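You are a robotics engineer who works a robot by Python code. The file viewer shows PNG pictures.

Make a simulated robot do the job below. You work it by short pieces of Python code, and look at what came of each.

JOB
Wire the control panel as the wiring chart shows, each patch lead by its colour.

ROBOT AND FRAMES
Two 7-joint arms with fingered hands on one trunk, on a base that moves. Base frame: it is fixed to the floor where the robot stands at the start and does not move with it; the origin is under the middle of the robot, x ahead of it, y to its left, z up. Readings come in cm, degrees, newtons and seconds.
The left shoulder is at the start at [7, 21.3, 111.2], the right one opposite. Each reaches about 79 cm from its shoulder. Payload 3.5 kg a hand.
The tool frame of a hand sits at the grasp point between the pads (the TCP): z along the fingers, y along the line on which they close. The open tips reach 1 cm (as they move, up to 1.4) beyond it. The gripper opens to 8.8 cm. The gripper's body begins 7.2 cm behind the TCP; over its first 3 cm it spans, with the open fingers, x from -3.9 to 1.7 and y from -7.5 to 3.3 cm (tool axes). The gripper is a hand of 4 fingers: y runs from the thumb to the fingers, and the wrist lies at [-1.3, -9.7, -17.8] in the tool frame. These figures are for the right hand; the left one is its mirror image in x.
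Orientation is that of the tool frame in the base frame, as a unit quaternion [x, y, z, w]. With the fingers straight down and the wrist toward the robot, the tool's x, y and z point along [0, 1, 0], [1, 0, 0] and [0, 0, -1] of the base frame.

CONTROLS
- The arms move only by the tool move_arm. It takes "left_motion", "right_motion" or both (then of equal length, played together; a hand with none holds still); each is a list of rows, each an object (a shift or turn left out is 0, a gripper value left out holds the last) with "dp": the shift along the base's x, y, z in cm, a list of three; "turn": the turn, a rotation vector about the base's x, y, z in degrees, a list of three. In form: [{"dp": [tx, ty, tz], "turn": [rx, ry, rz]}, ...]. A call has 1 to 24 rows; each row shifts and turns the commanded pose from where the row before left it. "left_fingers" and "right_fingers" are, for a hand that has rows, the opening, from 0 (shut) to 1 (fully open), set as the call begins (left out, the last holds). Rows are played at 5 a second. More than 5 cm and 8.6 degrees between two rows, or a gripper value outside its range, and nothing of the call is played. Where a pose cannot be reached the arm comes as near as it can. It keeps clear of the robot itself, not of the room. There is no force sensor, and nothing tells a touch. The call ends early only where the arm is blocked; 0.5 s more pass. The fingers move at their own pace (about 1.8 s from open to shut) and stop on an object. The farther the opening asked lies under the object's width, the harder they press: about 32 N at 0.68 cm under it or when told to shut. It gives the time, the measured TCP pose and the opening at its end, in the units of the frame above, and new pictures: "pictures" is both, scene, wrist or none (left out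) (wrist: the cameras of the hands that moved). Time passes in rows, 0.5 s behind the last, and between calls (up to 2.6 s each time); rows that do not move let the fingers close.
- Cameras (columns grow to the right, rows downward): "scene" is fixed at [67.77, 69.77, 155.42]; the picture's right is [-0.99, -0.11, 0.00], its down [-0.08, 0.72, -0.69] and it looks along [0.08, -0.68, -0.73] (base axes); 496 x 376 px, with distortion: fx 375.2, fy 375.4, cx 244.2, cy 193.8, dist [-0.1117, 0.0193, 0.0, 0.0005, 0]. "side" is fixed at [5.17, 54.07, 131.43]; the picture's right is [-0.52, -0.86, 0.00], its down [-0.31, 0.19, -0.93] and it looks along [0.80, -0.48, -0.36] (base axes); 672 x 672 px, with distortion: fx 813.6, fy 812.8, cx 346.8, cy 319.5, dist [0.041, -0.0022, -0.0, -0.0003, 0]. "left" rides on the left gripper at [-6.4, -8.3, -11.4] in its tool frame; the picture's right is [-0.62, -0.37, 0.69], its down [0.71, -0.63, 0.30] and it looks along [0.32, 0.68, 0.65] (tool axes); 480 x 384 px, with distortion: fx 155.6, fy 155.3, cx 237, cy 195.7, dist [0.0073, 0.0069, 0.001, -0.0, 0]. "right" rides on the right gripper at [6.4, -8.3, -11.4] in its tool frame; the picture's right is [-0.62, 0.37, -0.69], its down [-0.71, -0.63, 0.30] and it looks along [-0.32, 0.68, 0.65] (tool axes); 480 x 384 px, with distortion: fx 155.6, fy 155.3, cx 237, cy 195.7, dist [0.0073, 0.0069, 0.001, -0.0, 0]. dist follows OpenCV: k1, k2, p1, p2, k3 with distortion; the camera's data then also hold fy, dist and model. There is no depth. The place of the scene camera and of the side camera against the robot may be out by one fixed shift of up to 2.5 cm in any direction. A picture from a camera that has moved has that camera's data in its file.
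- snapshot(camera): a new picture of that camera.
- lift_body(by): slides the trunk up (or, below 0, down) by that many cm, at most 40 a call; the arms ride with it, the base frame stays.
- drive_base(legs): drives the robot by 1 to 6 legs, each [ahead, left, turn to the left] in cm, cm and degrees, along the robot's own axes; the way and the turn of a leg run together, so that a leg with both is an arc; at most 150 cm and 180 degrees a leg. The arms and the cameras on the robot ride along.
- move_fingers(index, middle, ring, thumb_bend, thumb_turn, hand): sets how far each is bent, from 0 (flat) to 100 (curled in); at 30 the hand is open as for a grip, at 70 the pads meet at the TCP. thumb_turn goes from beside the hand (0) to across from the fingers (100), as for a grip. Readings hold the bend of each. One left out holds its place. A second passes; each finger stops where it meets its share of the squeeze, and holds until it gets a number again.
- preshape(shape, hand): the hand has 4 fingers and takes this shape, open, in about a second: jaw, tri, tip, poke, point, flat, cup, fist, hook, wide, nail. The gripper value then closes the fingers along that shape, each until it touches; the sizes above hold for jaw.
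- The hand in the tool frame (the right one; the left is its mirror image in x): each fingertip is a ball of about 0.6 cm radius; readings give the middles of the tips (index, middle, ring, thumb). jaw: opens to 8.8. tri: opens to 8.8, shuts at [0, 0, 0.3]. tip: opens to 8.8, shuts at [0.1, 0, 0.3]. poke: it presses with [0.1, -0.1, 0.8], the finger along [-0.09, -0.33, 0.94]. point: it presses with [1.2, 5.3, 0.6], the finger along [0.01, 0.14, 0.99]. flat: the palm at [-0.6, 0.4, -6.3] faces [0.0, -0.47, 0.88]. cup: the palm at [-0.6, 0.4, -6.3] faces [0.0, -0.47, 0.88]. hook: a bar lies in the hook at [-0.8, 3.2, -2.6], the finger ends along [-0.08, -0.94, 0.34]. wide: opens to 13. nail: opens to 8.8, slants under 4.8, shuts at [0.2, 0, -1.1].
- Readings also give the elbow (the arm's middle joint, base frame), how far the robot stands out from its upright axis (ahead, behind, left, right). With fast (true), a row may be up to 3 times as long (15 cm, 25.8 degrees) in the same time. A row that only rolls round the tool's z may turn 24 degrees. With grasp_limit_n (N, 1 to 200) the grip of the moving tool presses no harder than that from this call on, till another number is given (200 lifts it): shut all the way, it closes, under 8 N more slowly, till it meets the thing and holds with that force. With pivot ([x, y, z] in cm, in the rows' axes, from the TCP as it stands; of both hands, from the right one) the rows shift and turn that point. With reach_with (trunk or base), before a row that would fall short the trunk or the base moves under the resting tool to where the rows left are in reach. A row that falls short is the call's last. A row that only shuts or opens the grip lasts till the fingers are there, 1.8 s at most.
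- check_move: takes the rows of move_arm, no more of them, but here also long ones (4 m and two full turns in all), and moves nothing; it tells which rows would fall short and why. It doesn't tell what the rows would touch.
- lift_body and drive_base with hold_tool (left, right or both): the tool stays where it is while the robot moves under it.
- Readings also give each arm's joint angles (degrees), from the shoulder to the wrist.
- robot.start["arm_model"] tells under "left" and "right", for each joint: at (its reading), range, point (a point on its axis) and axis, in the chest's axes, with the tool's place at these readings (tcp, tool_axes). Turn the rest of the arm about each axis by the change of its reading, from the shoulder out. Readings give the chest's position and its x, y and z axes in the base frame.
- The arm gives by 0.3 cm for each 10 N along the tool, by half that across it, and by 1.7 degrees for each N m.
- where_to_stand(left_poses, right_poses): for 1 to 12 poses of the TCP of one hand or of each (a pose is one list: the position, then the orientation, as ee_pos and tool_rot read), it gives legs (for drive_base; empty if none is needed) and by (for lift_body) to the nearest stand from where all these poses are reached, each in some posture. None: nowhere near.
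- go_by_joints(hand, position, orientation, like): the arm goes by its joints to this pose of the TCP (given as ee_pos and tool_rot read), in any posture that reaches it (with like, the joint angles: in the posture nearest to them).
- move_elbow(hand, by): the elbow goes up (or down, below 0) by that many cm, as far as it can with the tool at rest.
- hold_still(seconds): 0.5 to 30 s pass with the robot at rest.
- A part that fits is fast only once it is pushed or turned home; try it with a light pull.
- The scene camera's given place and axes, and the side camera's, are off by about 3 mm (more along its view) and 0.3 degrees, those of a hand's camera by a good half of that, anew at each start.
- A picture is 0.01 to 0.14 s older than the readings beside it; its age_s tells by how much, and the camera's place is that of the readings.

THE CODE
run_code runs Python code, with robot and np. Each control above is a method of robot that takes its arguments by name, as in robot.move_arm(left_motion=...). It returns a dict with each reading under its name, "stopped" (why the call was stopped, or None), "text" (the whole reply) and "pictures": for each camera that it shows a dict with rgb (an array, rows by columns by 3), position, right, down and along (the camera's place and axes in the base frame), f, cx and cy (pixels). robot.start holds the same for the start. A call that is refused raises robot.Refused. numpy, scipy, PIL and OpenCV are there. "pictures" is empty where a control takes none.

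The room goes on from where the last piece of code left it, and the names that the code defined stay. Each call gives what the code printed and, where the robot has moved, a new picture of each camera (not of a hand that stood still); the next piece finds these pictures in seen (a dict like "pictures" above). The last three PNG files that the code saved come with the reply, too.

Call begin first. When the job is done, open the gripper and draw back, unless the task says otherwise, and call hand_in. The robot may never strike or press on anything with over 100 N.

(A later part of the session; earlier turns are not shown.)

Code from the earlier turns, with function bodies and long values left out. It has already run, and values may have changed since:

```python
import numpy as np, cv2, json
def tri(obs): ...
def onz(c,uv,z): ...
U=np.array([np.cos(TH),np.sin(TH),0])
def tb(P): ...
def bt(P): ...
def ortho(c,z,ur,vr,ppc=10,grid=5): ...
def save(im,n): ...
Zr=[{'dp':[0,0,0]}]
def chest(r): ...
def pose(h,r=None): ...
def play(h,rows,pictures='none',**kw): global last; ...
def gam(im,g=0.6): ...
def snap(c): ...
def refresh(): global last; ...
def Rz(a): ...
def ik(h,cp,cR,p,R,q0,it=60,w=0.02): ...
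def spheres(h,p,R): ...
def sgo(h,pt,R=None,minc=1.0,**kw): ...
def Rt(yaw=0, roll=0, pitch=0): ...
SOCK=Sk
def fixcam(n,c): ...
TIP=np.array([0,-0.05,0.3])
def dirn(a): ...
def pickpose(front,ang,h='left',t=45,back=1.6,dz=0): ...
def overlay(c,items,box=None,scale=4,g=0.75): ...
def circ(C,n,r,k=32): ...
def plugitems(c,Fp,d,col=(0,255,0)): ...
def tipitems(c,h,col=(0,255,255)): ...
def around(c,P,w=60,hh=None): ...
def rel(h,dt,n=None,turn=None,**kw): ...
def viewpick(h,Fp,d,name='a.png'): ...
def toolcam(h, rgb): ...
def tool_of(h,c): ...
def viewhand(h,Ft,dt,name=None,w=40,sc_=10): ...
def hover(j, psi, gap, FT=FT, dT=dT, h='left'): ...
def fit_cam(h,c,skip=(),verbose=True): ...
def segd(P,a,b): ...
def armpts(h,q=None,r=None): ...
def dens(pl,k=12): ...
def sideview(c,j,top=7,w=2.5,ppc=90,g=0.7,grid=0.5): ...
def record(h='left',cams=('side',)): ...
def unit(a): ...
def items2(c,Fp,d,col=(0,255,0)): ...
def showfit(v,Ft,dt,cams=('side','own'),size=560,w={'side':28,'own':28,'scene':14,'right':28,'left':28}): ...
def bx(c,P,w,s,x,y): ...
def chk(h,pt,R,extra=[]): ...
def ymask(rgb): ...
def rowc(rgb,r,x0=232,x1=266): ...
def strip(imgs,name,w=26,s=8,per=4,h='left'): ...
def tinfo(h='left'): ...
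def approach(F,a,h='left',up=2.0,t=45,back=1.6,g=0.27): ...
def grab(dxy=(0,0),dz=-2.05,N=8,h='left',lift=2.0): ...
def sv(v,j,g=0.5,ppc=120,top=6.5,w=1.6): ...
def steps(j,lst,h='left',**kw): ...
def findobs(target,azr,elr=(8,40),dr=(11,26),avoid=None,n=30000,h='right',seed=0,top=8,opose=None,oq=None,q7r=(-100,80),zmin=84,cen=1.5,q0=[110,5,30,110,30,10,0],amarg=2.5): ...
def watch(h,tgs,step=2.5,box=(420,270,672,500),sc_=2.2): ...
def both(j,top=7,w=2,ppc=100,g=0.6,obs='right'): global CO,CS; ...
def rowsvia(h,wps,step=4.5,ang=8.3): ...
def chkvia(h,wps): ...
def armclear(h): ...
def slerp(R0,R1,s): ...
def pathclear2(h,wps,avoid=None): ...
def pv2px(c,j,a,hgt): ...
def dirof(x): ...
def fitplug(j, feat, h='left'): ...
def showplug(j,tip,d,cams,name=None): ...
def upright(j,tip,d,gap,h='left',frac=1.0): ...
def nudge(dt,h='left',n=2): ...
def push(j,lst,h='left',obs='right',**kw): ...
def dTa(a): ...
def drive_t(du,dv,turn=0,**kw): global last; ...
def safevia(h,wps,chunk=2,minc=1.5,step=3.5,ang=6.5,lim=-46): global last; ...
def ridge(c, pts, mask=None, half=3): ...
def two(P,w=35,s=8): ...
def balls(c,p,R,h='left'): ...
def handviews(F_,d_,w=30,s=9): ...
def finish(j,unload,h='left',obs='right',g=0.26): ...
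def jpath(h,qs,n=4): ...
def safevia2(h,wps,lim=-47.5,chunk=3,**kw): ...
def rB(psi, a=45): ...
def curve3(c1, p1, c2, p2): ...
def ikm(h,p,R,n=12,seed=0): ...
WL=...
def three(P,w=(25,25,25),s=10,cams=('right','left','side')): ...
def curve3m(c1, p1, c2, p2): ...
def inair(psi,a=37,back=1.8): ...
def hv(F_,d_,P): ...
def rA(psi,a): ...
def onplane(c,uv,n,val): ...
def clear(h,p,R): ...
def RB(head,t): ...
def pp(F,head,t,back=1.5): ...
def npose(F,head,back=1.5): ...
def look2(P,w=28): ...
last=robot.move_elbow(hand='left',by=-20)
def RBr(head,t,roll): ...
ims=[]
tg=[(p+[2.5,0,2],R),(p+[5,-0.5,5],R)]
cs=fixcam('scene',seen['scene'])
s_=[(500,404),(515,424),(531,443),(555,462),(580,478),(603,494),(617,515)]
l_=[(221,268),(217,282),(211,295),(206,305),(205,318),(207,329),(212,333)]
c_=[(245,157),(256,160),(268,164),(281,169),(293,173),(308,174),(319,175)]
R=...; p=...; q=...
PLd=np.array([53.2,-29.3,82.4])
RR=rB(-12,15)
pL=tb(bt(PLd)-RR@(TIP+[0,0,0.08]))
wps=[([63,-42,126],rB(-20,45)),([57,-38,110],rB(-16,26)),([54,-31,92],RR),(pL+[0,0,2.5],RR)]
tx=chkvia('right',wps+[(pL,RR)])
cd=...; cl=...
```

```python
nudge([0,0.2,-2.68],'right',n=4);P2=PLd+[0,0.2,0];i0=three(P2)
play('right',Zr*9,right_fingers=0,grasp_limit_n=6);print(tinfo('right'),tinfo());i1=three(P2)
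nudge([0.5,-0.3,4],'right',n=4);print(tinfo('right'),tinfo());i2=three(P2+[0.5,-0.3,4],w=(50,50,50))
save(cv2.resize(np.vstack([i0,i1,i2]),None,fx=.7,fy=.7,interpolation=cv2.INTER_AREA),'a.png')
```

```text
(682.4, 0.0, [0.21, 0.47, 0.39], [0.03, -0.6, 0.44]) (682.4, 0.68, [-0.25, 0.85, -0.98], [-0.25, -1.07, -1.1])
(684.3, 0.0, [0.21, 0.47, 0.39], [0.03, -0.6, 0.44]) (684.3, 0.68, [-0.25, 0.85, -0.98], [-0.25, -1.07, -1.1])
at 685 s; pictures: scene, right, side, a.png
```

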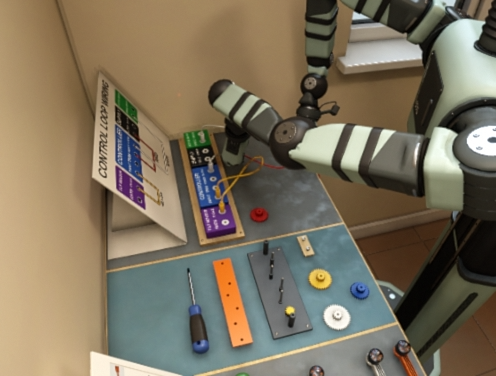

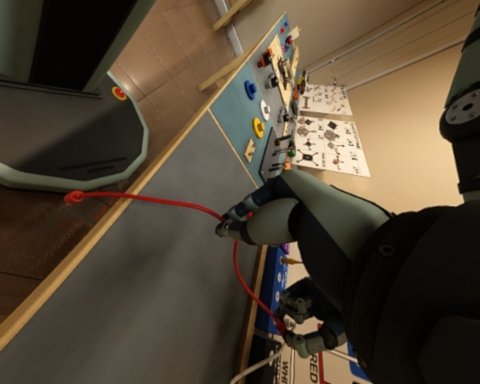

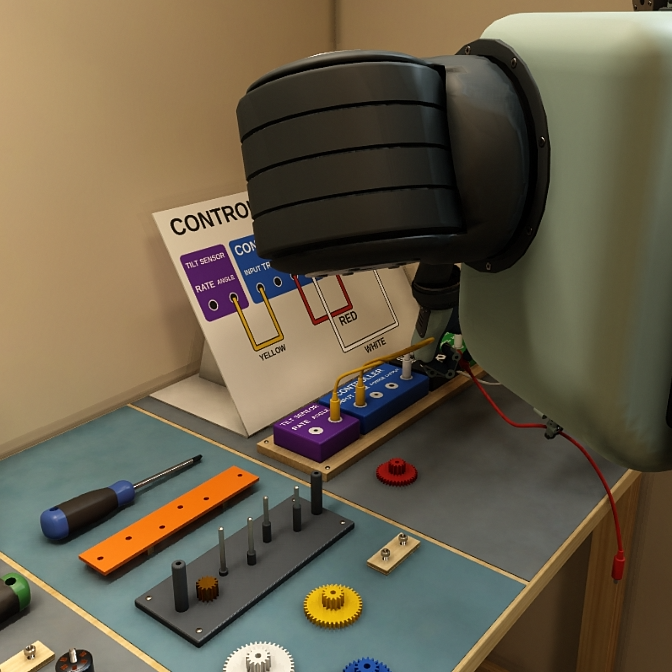

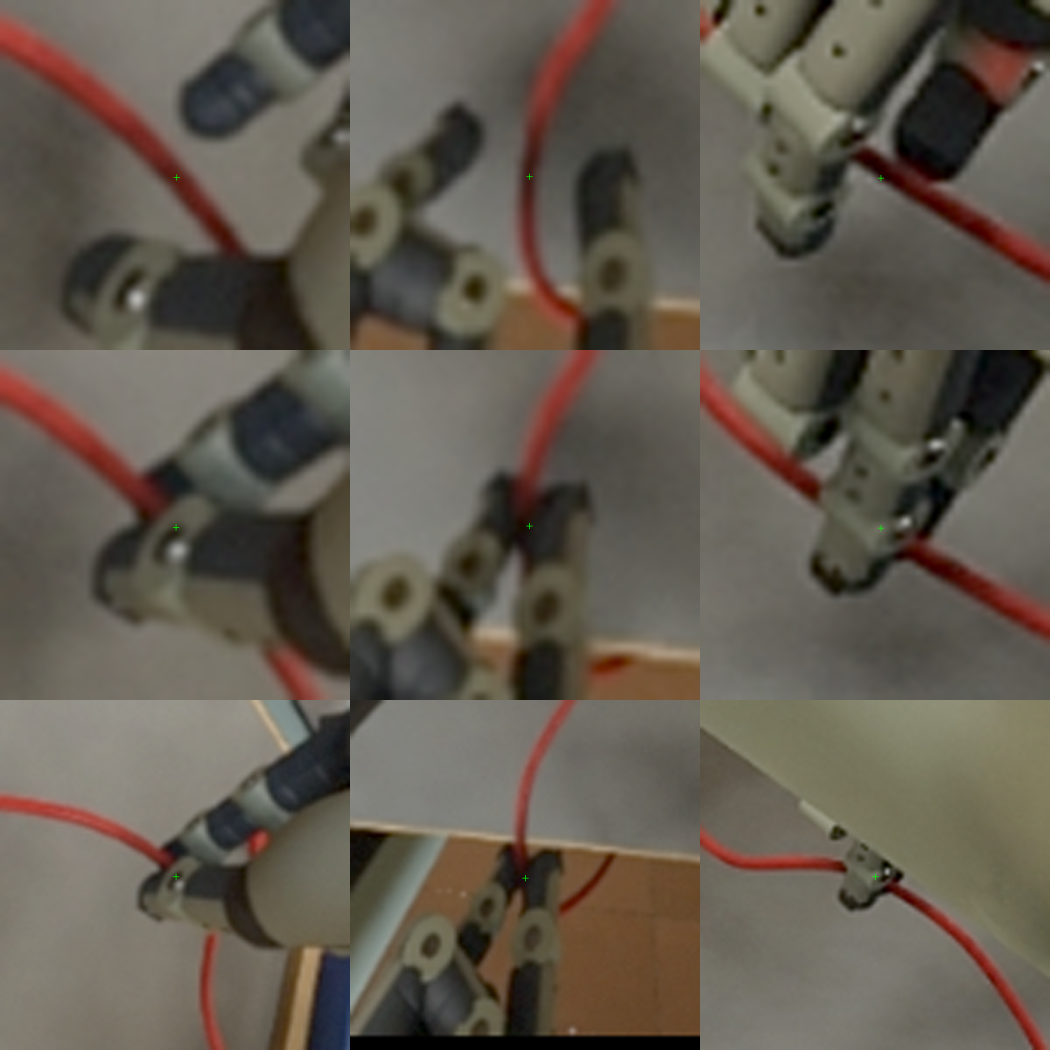

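```python
wps=[([55,-30.5,93],rB(-12,18)),([57.5,-32,100],rB(-12,22))]
print(pathclear2('right',wps));tx=chkvia('right',wps);print(tx);ims=[]
if tx.startswith('every'):
    for k in wps:
        safevia2('right',[k],lim=-46,chunk=6,step=1.2,minc=1.0);print(tinfo('right'),tinfo());ims.append(np.vstack([overlay(fixcam('side',snap('side')),[],(400,300,672,620),2),cv2.resize(gam(snap('right')['rgb'],.7),(544,435))]))
    save(np.hstack(ims),'a.png')
```

```text
{'table': 5.7, 'panel': 18.6, 'wall': 12.4, 'back': 47.8, 'chart': 31.0, 'posts': 21.3, 'chart2': 54.1, 'other': 6.1}
every row is in reach
right at [ 54.79 -30.43  93.  ] err [ 0.21 -0.07  0.  ] [-0.04  0.38  0.03] [126.0, 5.8, -19.1, 128.2, -52.0, -5.9, -128.1] elbow [ 46.93 -37.22 137.79] worst -37.2
(686.6, 0.0, [0.21, 0.47, 0.39], [0.03, -0.6, 0.44]) (686.6, 0.68, [-0.25, 0.85, -0.98], [-0.25, -1.07, -1.1])
right at [ 57.66 -32.08  99.96] err [-0.16  0.08  0.04] [-0.1  -0.5   0.01] [138.7, 3.9, -21.1, 127.6, -54.2, -13.6, -120.8] elbow [ 43.5  -34.33 142.94] worst -34.5
(689.4, 0.0, [0.21, 0.47, 0.39], [0.03, -0.6, 0.44]) (689.4, 0.69, [-0.25, 0.85, -0.98], [-0.25, -1.07, -1.1])
at 690 s; pictures: scene, right, side, a.png
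```

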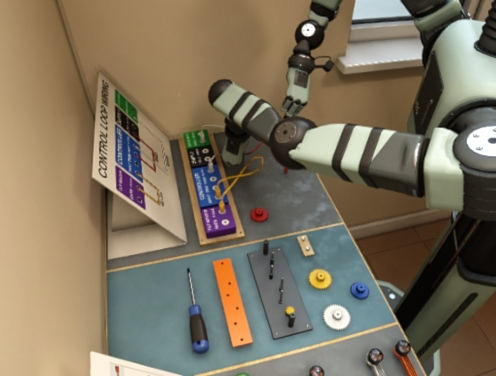

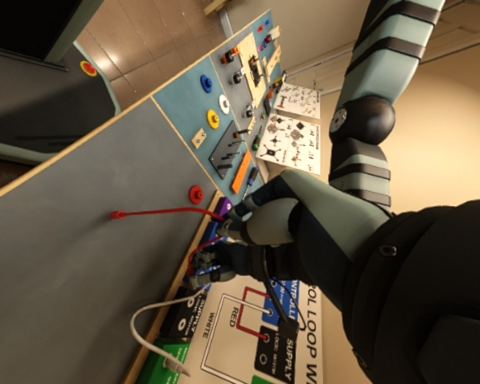

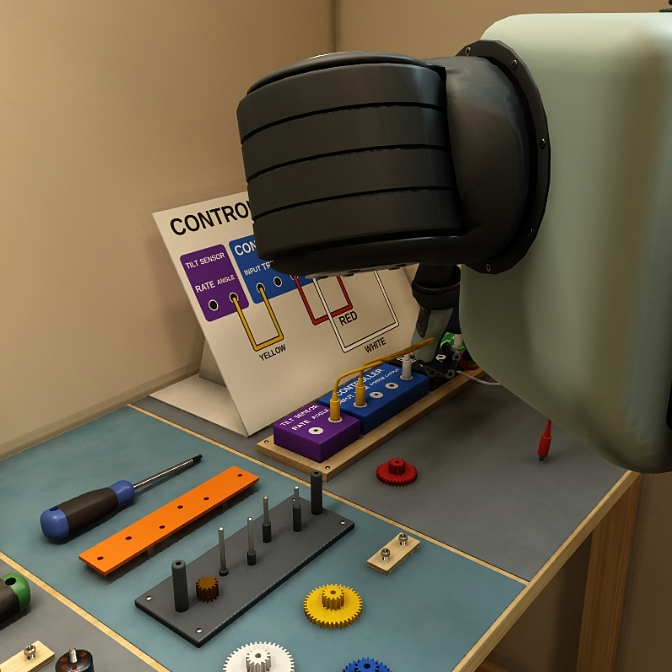

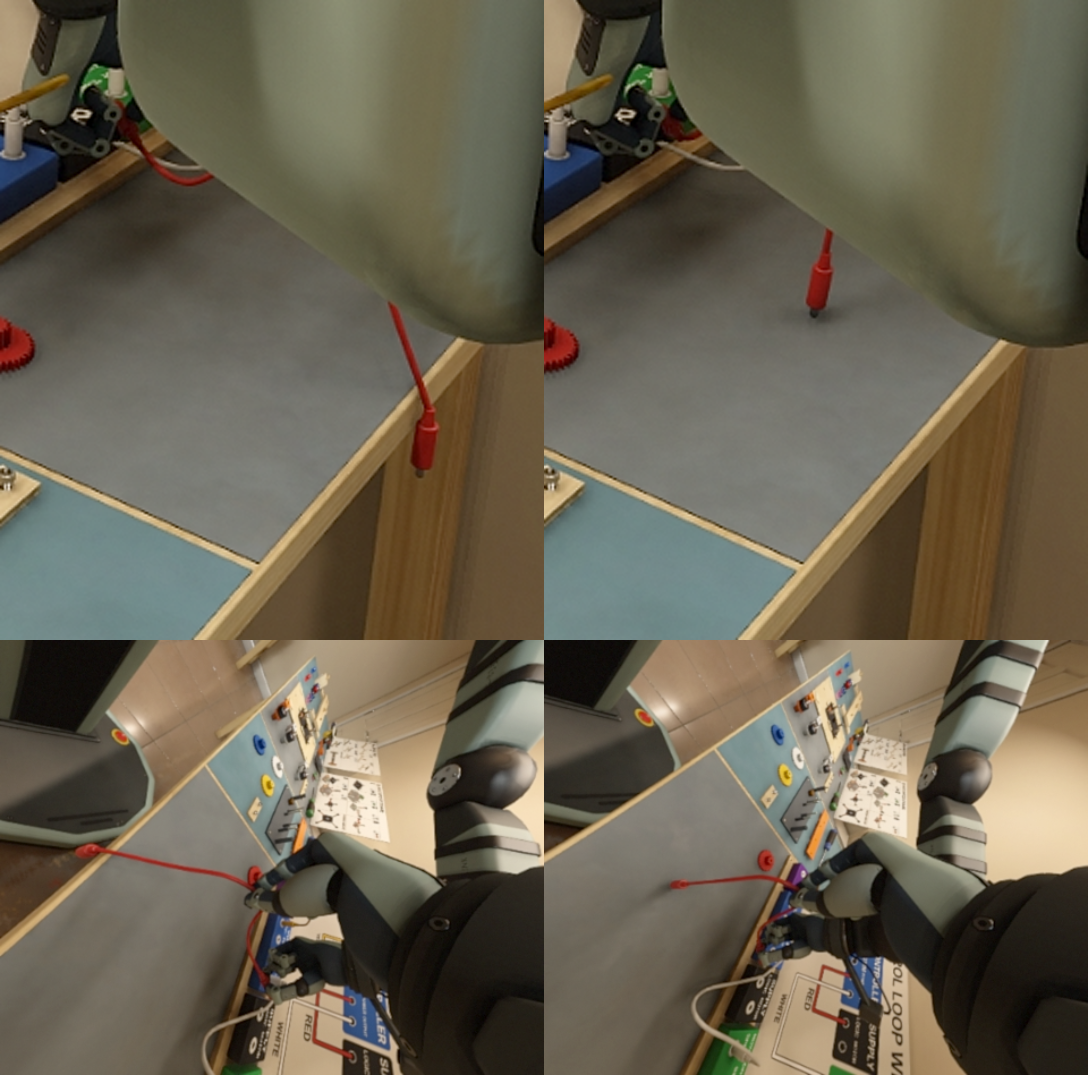

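```python
p,R=pose('left');p=tb(p)
k=(p+[-1,0,-2.5],R);print(pathclear2('left',[k]))
if chk('left',*k): sgo('left',*k,step=1,minc=0.5)
play('left',Zr*6,left_fingers=0.4);print(tinfo(),tinfo('right'))
cr=fixcam('right',snap('right'));cl=fixcam('left',snap('left'))
save(np.hstack([overlay(c,[],around(c,bt([65,-35,87]),70),4,g=.6) for c in(cr,cl,fixcam('side',snap('side')))]),'a.png')
```

```text
{'table': 3.1, 'panel': 3.4, 'wall': 17.3, 'back': 31.2, 'chart': 15.5, 'posts': 20.5, 'chart2': 48.9, 'other': 4.5}
left at [ 68.02 -36.43  84.95] err [-0.1  -0.09 -0.11] [-0.06 -0.02 -0.13] q [66.1, -15.2, 114.5, 34.8, 73.6, 33.2, 21.9] elbow [ 64.81  -5.95 112.52] gap 0.69
(693.7, 3.55, [-0.07, 2.41, -1.19], [-0.13, -2.49, -1.11]) (693.7, 0.0, [0.15, 0.53, 0.35], [0.03, -0.6, 0.44])
at 695 s; pictures: scene, left, side, a.png
```

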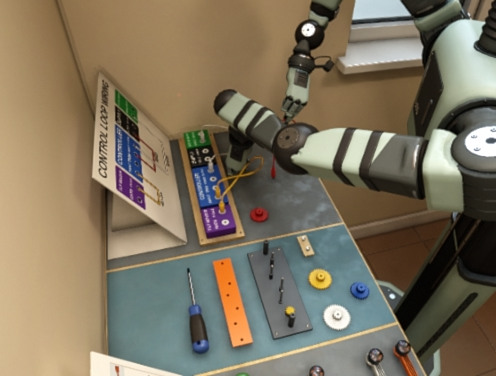

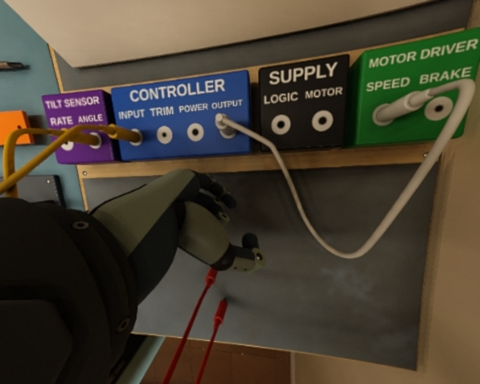

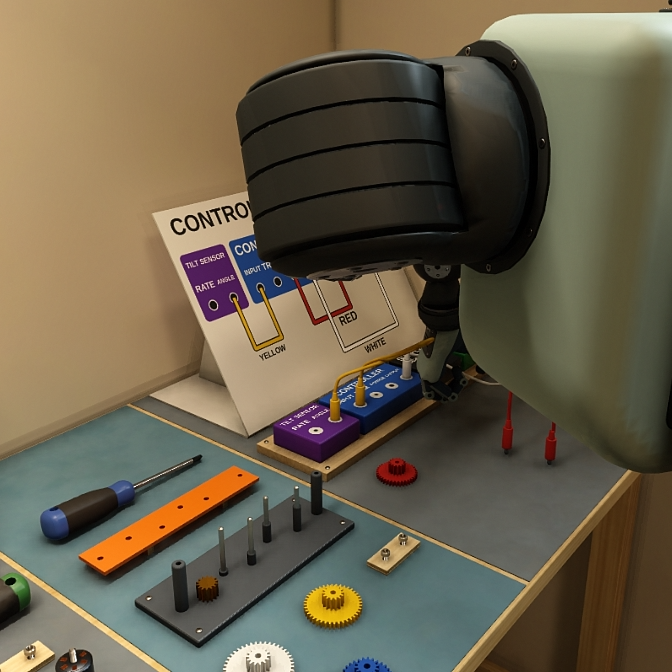

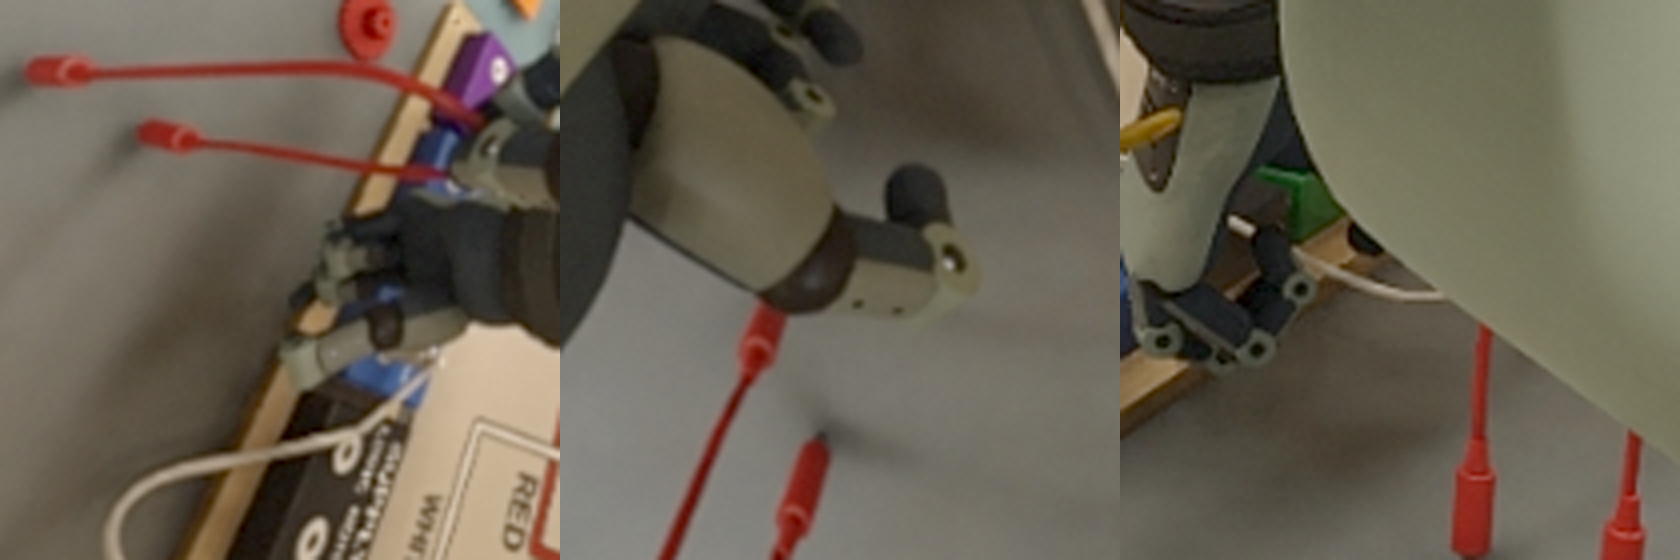

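```python
YEL=dens([(77.3,-19.7,84),(77.3,-19.7,89),(75,-21,91),(71,-23.5,93.5),(66.5,-25.5,96),(65,-23,97),(66.5,-20.5,96.3),(71,-22,93.5),(75,-24,91),(77.3,-24.7,89),(77.3,-24.7,84)],4)
REDH=dens([(60,-29,80),(60.5,-30,96),(57.6,-32,100),(55,-31,96),(55.5,-30.5,80)],6)
AV=np.vstack([YEL,WL,REDH])
p,R=pose('left');p=tb(p);Rg=rA(30,37)
for wps in ([(p+[1,1,6],R),([74,-33,98],slerp(R,Rg,0.35)),([78,-31,99],slerp(R,Rg,0.7)),([81,-30,97],Rg)],
            [(p+[1,1,6],R),([72,-34,97],Rt(10,0,0)),([77,-32,99],Rt(-30,-10,0)),([81,-30,97],Rg)]):
    print(pathclear2('left',wps,AV),chkvia('left',wps))
    if chkvia('left',wps).startswith('every'): break
```

```text
{'table': 3.2, 'panel': 3.4, 'wall': 17.3, 'back': 16.9, 'chart': 8.6, 'posts': 20.4, 'chart2': 31.7, 'other': 4.8, 'lead': 2.7} every row is in reach
at 698 s; pictures: scene, side
```

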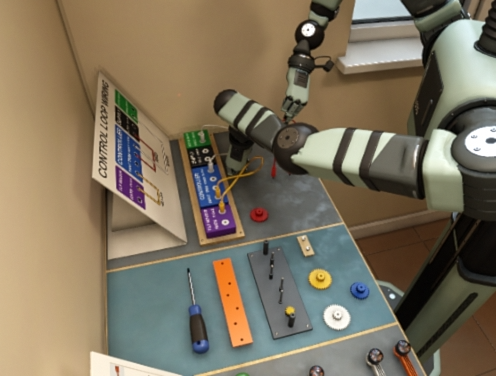

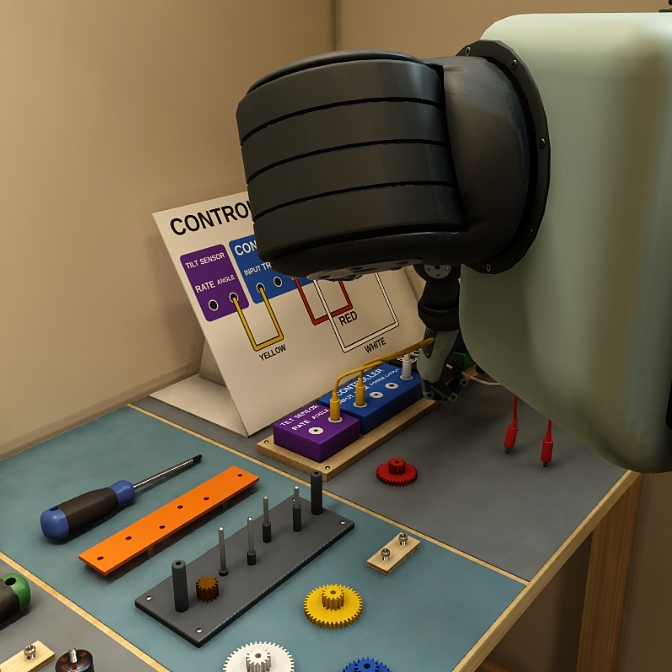

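```python
safevia2('left',wps,lim=-99,chunk=8,minc=1.0)
last=robot.preshape(shape='tip',hand='left');play('left',Zr*3,left_fingers=0.28,grasp_limit_n=8);print(tinfo(),tinfo('right'))
cr=fixcam('right',snap('right'));cl=fit_cam('left',snap('left'),skip=(1,2,5,8))
save(np.hstack([overlay(cr,[],around(cr,pose('right')[0],35),8,g=.55),overlay(cl,[],around(cl,bt([58,-31,92]),93),3,g=.6)[:560,:560] if 0 else cv2.resize(overlay(cl,[],around(cl,bt([58,-31,92]),93),3,g=.6),(560,560))]),'a.png')
```

```text
left at [ 68.89 -35.37  90.85] err [ 0.17 -0.11  0.09] [-0.22 -0.09 -0.18] [72.9, -11.1, 112.5, 45.1, 83.6, 27.4, 34.3] elbow [ 67.4   -4.9  115.36] worst -4.9
left at [ 74.05 -33.17  98.14] err [-0.05  0.17 -0.14] [ 0.12 -0.15 -0.04] [85.4, 9.0, 95.9, 73.5, 68.1, 11.5, 15.4] elbow [ 73.53   2.73 120.91] worst 0
left at [ 77.99 -30.6   98.82] err [ 0.01 -0.4   0.18] [0.03 0.06 0.15] [85.0, 22.1, 90.7, 79.4, 47.5, 2.9, -23.5] elbow [ 76.02   9.37 120.61] worst 0
left at [ 80.92 -30.37  97.02] err [ 0.08  0.37 -0.02] [-0.13  0.07 -0.13] [83.9, 22.4, 83.4, 67.5, 32.2, -17.0, -56.1] elbow [ 76.31   9.24 119.66] worst 0
(711.5, 2.48, [-0.08, 1.87, 0.36], [-0.04, -1.88, 0.18]) (711.5, 0.0, [0.15, 0.53, 0.35], [0.03, -0.6, 0.44])
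left sockets [3, 4, 6, 7] corr [-0.09  0.01  0.04 -0.   -0.04  0.03] cost 0.7
at 712 s; pictures: scene, left, side, a.png
```

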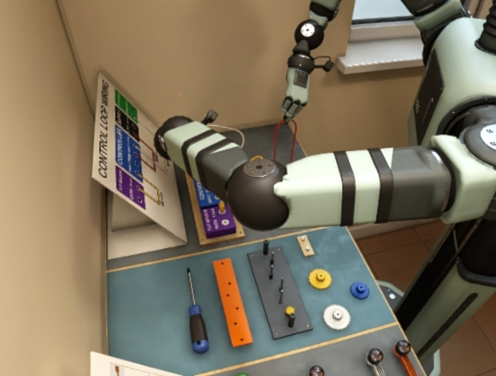

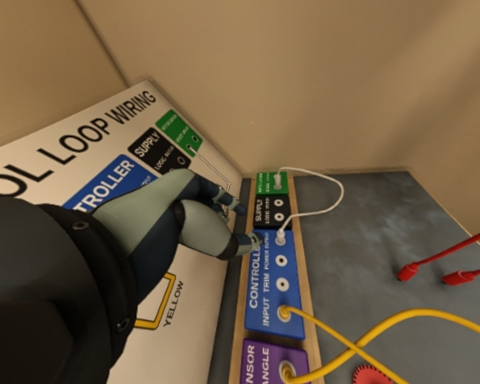

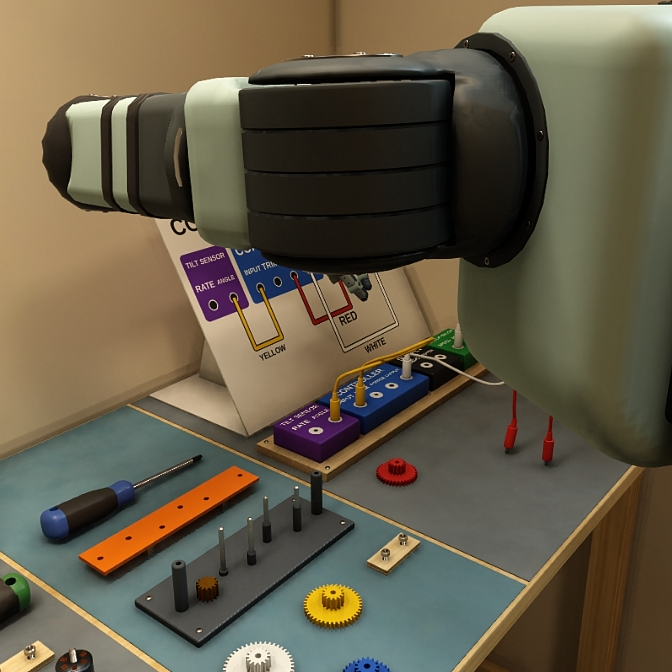

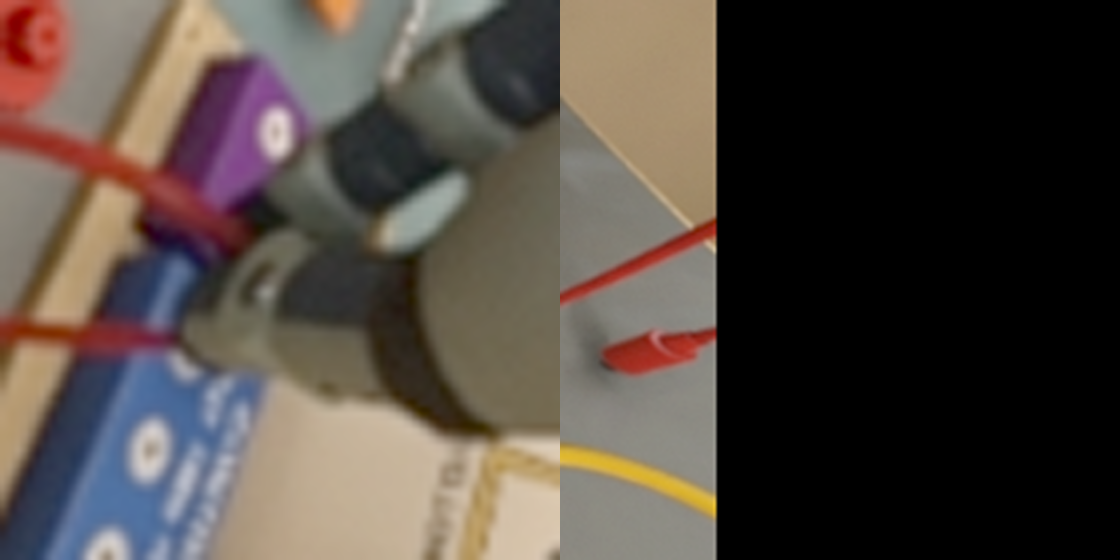

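```python
RR=pose('right')[1]
wps=[([58,-33,103.5],RR),([62,-37,107],RR),([69.5,-37.5,107.8],RR)]
print(pathclear2('right',wps));tx=chkvia('right',wps);print(tx)
if tx.startswith('every'):
    safevia2('right',wps,lim=-46,chunk=12,step=0.9,minc=1.0);last=robot.hold_still(seconds=3)
    ims=[];Pc=bt([71,-35,90])
    for i in range(2):
        cr=fit_cam('right',snap('right'),skip=(1,2,5,8));cl=fit_cam('left',snap('left'),skip=(1,2,5,8));cd=fixcam('side',snap('side'))
        ims.append(np.hstack([overlay(c,[],around(c,Pc,w),270//w,g=.65) for c,w in((cr,45),(cl,90),(cd,45))]));refresh()
    save(np.vstack(ims),'a.png');print(tinfo('right'))
```

```text
{'table': 19.1, 'panel': 22.5, 'wall': 6.9, 'back': 35.8, 'chart': 28.0, 'posts': 26.9, 'chart2': 58.1, 'other': 12.4}
every row is in reach
right at [ 57.87 -32.88 103.6 ] err [ 0.13 -0.12 -0.1 ] [0. 0. 0.] [144.5, 4.0, -22.7, 126.7, -54.8, -19.2, -117.1] elbow [ 42.07 -33.79 145.41] worst -33.8
right at [ 61.97 -37.14 106.87] err [0.03 0.14 0.13] [0. 0. 0.] [144.4, 7.5, -20.7, 111.6, -56.1, -28.6, -105.9] elbow [ 41.14 -34.8  145.16] worst -34.8
right at [ 69.6  -37.43 107.61] err [-0.1  -0.07  0.19] [0. 0. 0.] [137.2, 7.5, -11.2, 93.8, -54.6, -31.7, -93.0] elbow [ 43.34 -35.8  142.68] worst -35.8
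right sockets [3, 4, 6, 7, 9] corr [0.04 0.01 0.22 0.02 0.12 0.03] cost 3.6
left sockets [3, 4, 6, 7] corr [-0.09  0.02  0.04 -0.   -0.03  0.03] cost 0.8
right sockets [3, 4, 6, 7, 9] corr [0.05 0.   0.21 0.03 0.12 0.02] cost 3.8
left sockets [3, 4, 6, 7] corr [-0.09  0.02  0.04 -0.   -0.04  0.03] cost 0.8
(725.0, 0.0, [0.15, 0.53, 0.35], [0.03, -0.6, 0.44])
at 725 s; pictures: scene, right, side, a.png
```

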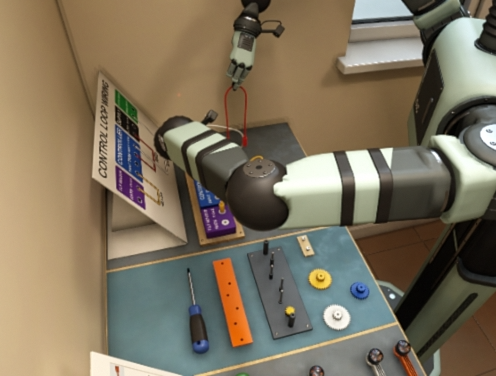

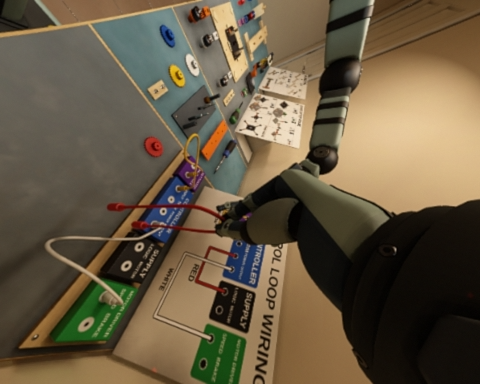

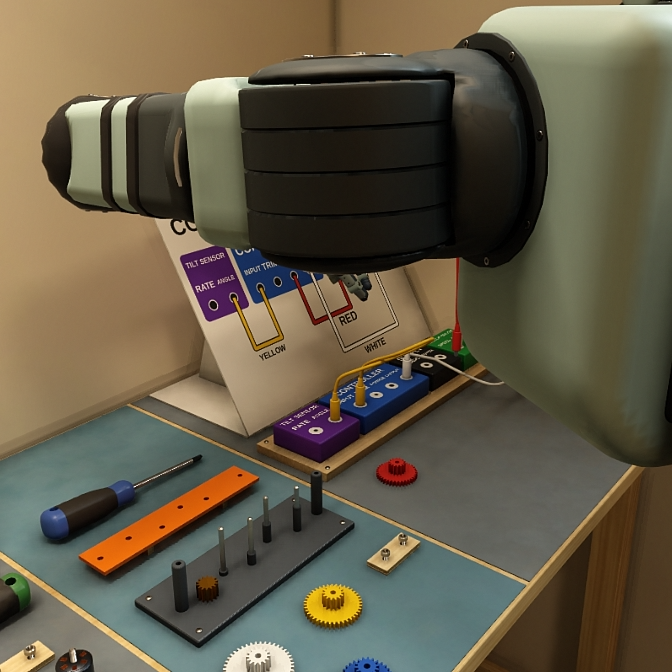

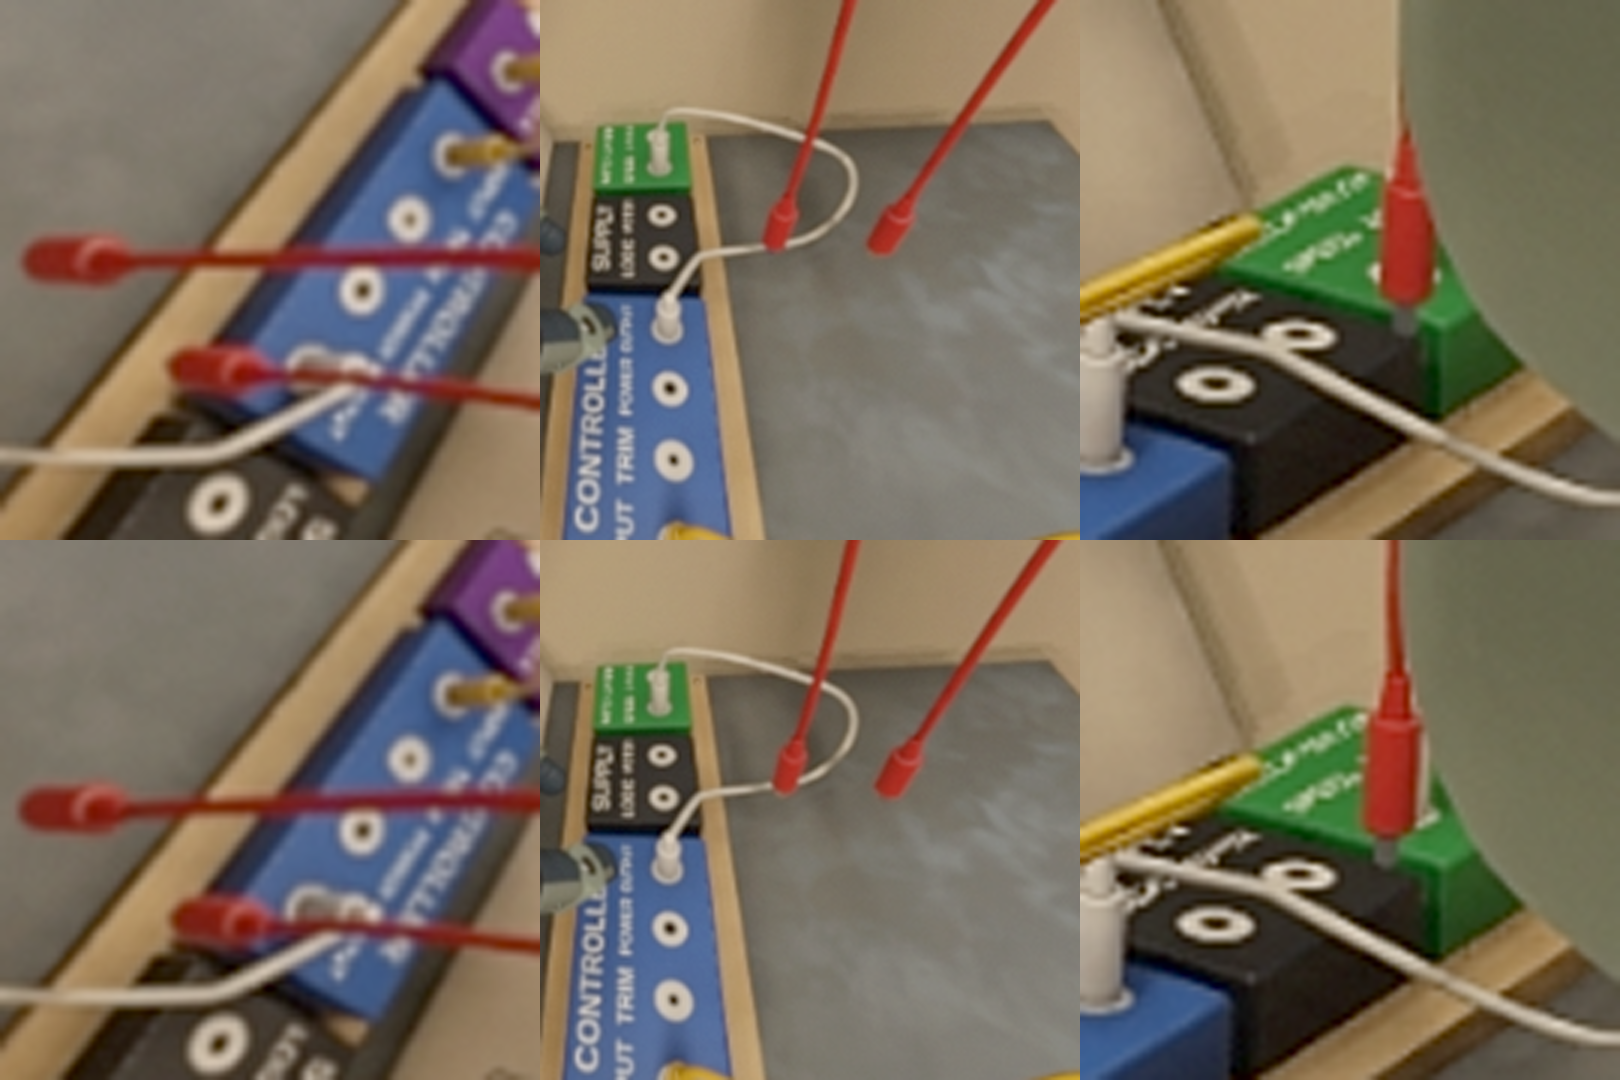

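```python
rear,e=tri([(cr,bx(cr,Pc,45,6,228,381)),(cl,bx(cl,Pc,90,3,253,212)),(cd,bx(cd,Pc,45,6,313,178))]);print(tb(rear),e)
fre,e=tri([(cr,bx(cr,Pc,45,6,92,265)),(cl,bx(cl,Pc,90,3,366,215))]);print(tb(fre),e)
pr=tb(pose('right')[0]);off=tb(rear)-pr;print(off)
tgt=np.r_[tb(SOCK[6])[:2]-off[:2],pr[2]]
R2=rB(-22,22);print(tgt,pathclear2('right',[(tgt,RR)]),pathclear2('right',[(tgt-[0,0,5],R2)]),chkvia('right',[(tgt,R2),(tgt-[0,0,5],R2)]))
d_=dTa(37);F_=TIP+1.8*d_
for psi in(0,15,30):
    ph,Rh=hover(6,psi,0,F_,d_);c,r=spheres('left',bt(ph),Rh);D=np.linalg.norm(c[:,None]-WL[None],axis=2)-r[:,None];q,e,m,ps=ik('left',*chest(last),bt(ph),Rh,last['left_joint angles'])
    print(psi,ph,D.min().round(1),np.unravel_index(D.argmin(),D.shape),{k:v[0] for k,v in clear('left',bt(ph),Rh).items()},q.round(),round(e,3),chkvia('left',[(ph+[3,0,4],Rh),(ph-[0,0,2],Rh)]))
```

```text
[ 71.47 -37.95  90.9 ] [0.25, 0.14, 0.3]
[ 66.84 -37.54  91.02] [0.03, 0.03]
[  1.9   -0.52 -16.72]
[ 75.38 -39.4  107.62] {'table': 26.7, 'panel': 22.8, 'wall': 5.0, 'back': 29.9, 'chart': 22.8, 'posts': 34.9, 'chart2': 58.5, 'other': 11.3} {'table': 21.7, 'panel': 17.8, 'wall': 6.4, 'back': 29.6, 'chart': 20.1, 'posts': 33.7, 'chart2': 57.3, 'other': 8.7} every row is in reach
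0 [ 77.46 -39.97  86.87] 1.0 (np.int64(1), np.int64(9)) {'table': 6.0, 'panel': 2.1, 'wall': 13.6, 'back': 14.0, 'chart': 3.6, 'posts': 26.2, 'chart2': 43.4} [ 78.  -8.  53.  25.  -0. -57. -49.] 0.36 left hand would fall short: row 2, 3 (row 2: the arm is stretched; short by 5.6 cm and 15.0 degrees; no clear posture reaches the last pose from here;
15 [ 77.47 -39.92  86.87] 0.8 (np.int64(1), np.int64(9)) {'table': 6.0, 'panel': 2.1, 'wall': 14.4, 'back': 16.9, 'chart': 6.2, 'posts': 22.8, 'chart2': 41.2} [ 76.  -8.  52.  25.  -0. -45. -41.] 0.172 left hand would fall short: row 1, 2 (row 1: the arm is stretched; short by 3.7 cm and 5.0 degrees; the last pose is in reach with the trunk moved by 
30 [ 77.46 -39.88  86.87] 0.7 (np.int64(2), np.int64(8)) {'table': 6.0, 'panel': 2.1, 'wall': 15.1, 'back': 20.4, 'chart': 6.6, 'posts': 20.0, 'chart2': 40.2} [ 74. -10.  52.  23.   2. -33. -34.] 0.0 left hand would fall short: row 2 (row 2: the arm is stretched; short by 4.5 cm and 0.0 degrees; the last pose is in reach with the trunk moved by -5.
at 726 s; pictures: scene, side
```

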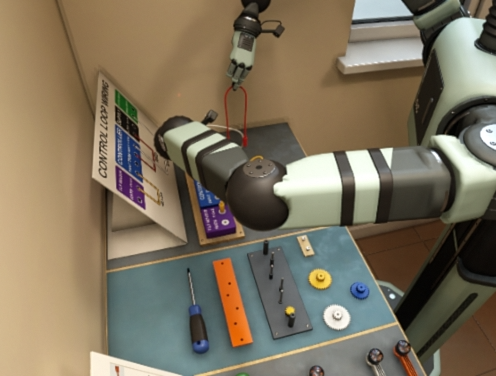

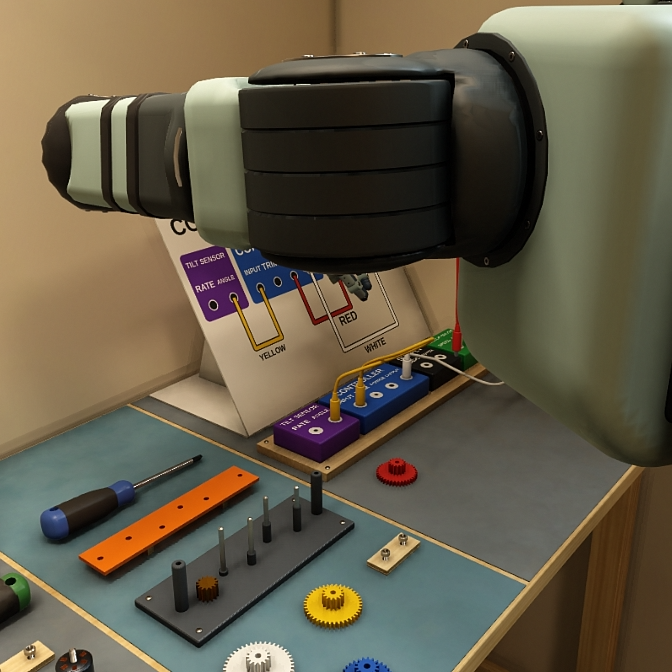

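```python
cl=fit_cam('left',snap('left'),skip=(1,2,5,8));cd=fixcam('side',snap('side'))
s_=[bx(cd,Pc,45,6,*p) for p in[(35,320),(110,335),(190,350),(270,392),(360,438),(440,478)]]
l_=[bx(cl,Pc,90,3,*p) for p in[(130,300),(147,278),(163,256),(200,251),(240,246),(280,235),(305,212),(316,185)]]
print(curve3(cd,s_,cl,l_))
for a in(37,43):
  d_=dTa(a);F_=TIP+1.8*d_
  for psi in(35,42,50):
    ph,Rh=hover(6,psi,-0.95,F_,d_);c,r=spheres('left',bt(ph),Rh);D=np.linalg.norm(c[:,None]-WL[None],axis=2)-r[:,None];q,e,m,ps=ik('left',*chest(last),bt(ph),Rh,last['left_joint angles'])
    hd=tb(Rz(psi)@(-U))
    print(a,psi,'plug',D[:,:5].min().round(1),'lead',D.min().round(1),np.unravel_index(D.argmin(),D.shape),q.round(),round(e,3),chkvia('left',[(ph-hd*2+[0,0,5],Rh),(ph-[0,0,1.5],Rh)])[:70])
```

```text
left sockets [3, 4, 6, 7] corr [-0.09  0.02  0.03 -0.   -0.03  0.03] cost 0.7
[[ 76.99 -35.17  87.19   0.01]
 [ 76.08 -36.84  86.5    0.  ]
 [ 75.11 -38.7   85.77   0.01]
 [ 73.58 -39.68  84.81   0.01]
 [ 71.73 -40.63  83.87   0.01]
 [ 70.14 -41.5   83.     0.01]]
37 35 plug 1.3 lead -0.0 (np.int64(2), np.int64(9)) [ 74.  -6.  60.  31.   8. -23. -40.] 0.0 every row is in reach
37 42 plug 1.2 lead -0.2 (np.int64(2), np.int64(9)) [ 73.  -1.  69.  42.  13. -10. -42.] 0.0 every row is in reach
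37 50 plug 1.3 lead -0.3 (np.int64(2), np.int64(9)) [ 73.   1.  71.  51.  14.   3. -38.] 0.0 every row is in reach
43 35 plug 1.1 lead -0.0 (np.int64(2), np.int64(9)) [ 70.  -8.  58.  23.   1. -31. -34.] 0.0 left hand would fall short: row 2 (row 2: the arm is stretched; short 
43 42 plug 0.9 lead -0.3 (np.int64(2), np.int64(9)) [ 71.  -1.  68.  39.   8. -15. -39.] 0.0 every row is in reach
43 50 plug 0.8 lead -0.4 (np.int64(2), np.int64(9)) [ 71.   3.  70.  49.   8.  -2. -36.] 0.0 every row is in reach
at 726 s; pictures: scene, side
```

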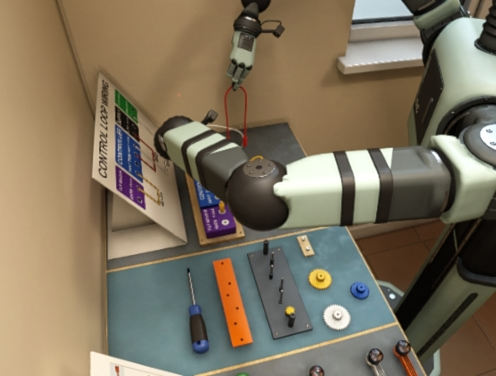

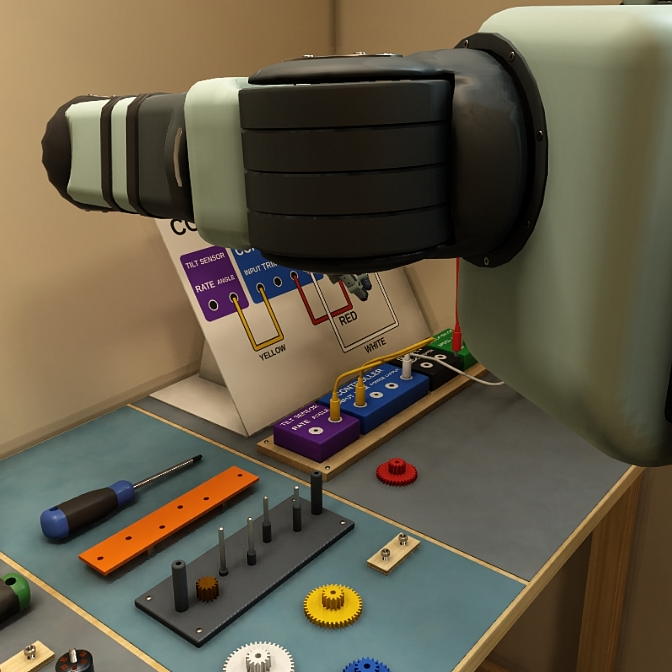

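```python
R2=Rz(-13)@RR;o2=tb(Rz(-13)@bt(off))
tgt=np.r_[tb(SOCK[6])[:2]-o2[:2],pr[2]];print(tgt)
safevia2('right',[(tgt+[0,0,0.5],R2)],lim=-46,chunk=14,step=0.6,minc=1.0);last=robot.hold_still(seconds=2)
nudge([0,0,-2.5],'right',n=6);last=robot.hold_still(seconds=8)
def both2(j,top=7,w=2,ppc=100,g=0.6,cams=('side','right','left')):
    global CAMS
    CAMS={n:(fixcam(n,snap(n)) if n=='side' else fit_cam(n,snap(n),skip=(j,1,2,5,8),verbose=False)) for n in cams}
    return np.hstack([sideview(CAMS[n],j,top=top,w=w,ppc=ppc,g=g)[0] for n in cams])
ims=[]
for i in range(2): ims.append(both2(6,top=6.5,w=1.5,ppc=85));last=robot.hold_still(seconds=0.6)
save(np.hstack(ims),'a.png');print(tinfo('right'))
```

```text
[ 75.55 -38.99 107.62]
right at [ 75.52 -39.11 108.41] err [ 0.03  0.13 -0.29] [0.1  0.32 0.06] [133.6, 6.1, -5.9, 84.2, -47.0, -27.0, -79.6] elbow [ 44.99 -35.75 141.18] worst -35.8
(741.9, 0.0, [0.15, 0.53, 0.35], [0.03, -0.6, 0.44])
at 742 s; pictures: scene, right, side, a.png
```

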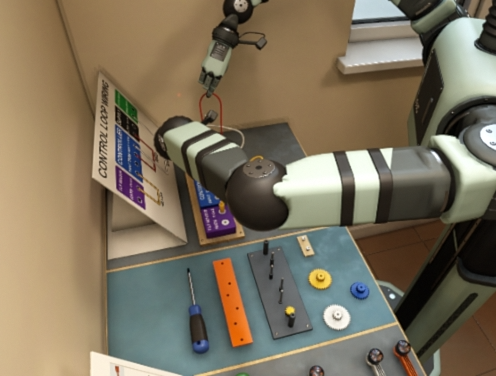

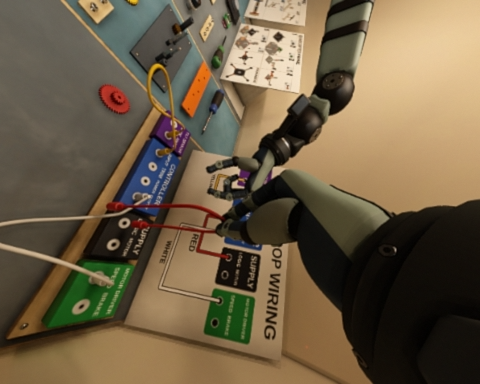

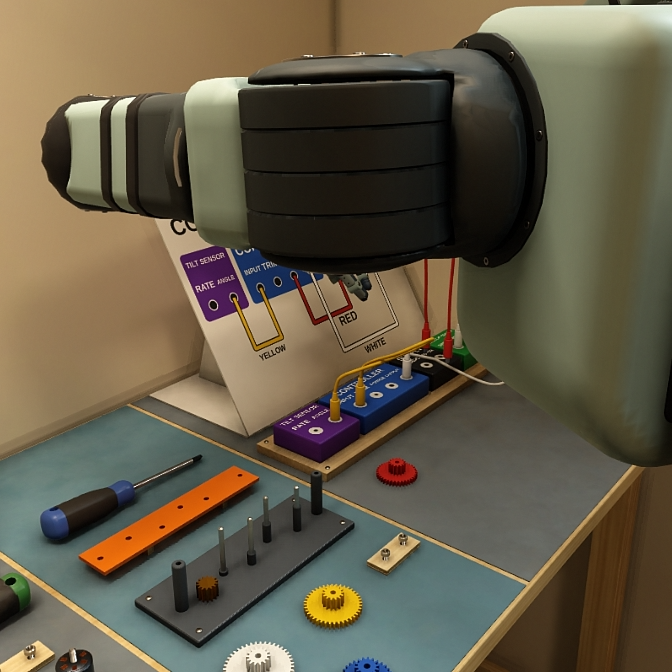

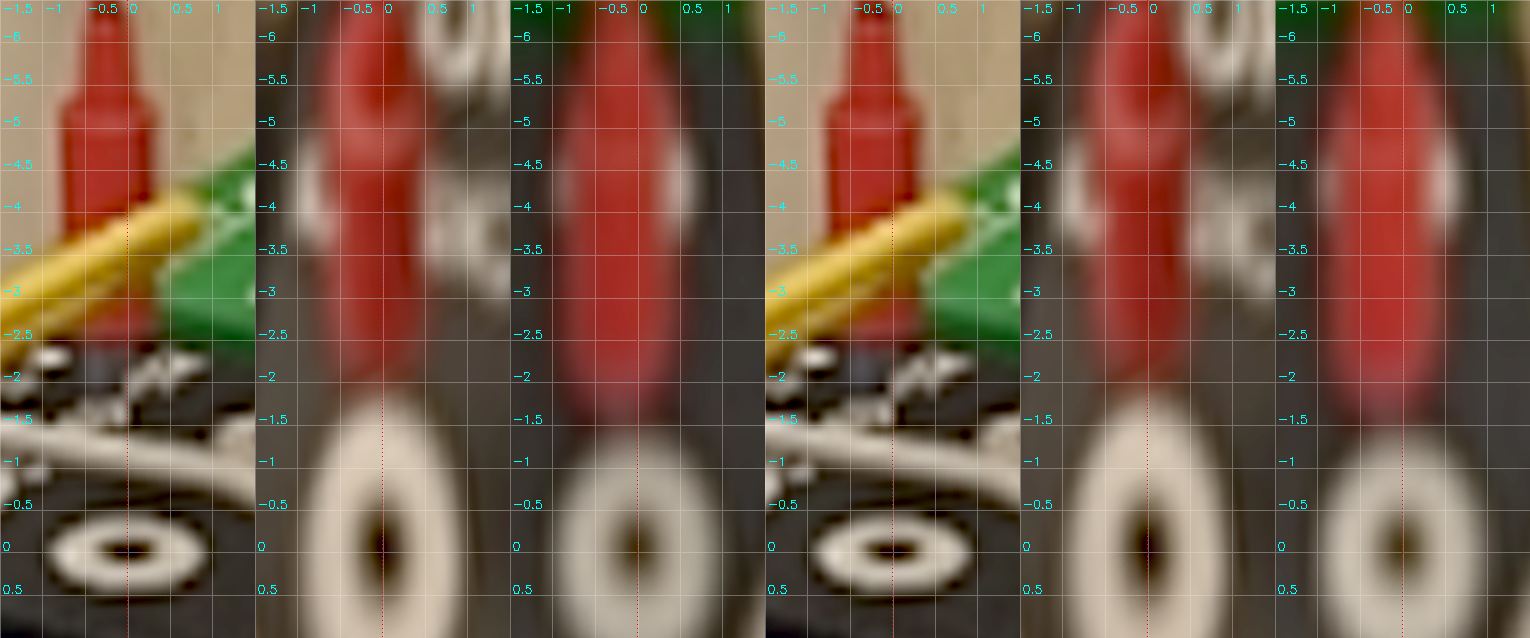

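```python
S_,R_,L_=CAMS['side'],CAMS['right'],CAMS['left']
tip,d=fitplug(6,[(S_,0.95,-.24,2.7,.5),(S_,3.55,-.22,5.3,1),(S_,4.5,-.2,6.3,.1),(R_,0.95,-.04,2.9,.1),(R_,3.55,-.09,5.6,.1),(L_,0.95,-.23,2.3,.1),(L_,3.55,-.17,5.0,.1)])
dd=np.array([0,0,0.35])-tip;print(dd)
nudge([dd[0],dd[1],0],'right',n=6);nudge([0,0,dd[2]],'right',n=6);last=robot.hold_still(seconds=4)
ims=[]
for i in range(2): ims.append(both2(6,top=5,w=1.1,ppc=115));last=robot.hold_still(seconds=0.6)
save(np.hstack(ims),'a.png')
```

```text
tip [0.25 0.07 1.74] tilt deg [ 1.17 -0.78] res [ 0.    0.01  0.01 -0.01 -0.   -0.01 -0.01  0.02  0.    0.    0.    0.03 -0.    0.01]
[-0.25 -0.07 -1.39]
at 750 s; pictures: scene, right, side, a.png
```

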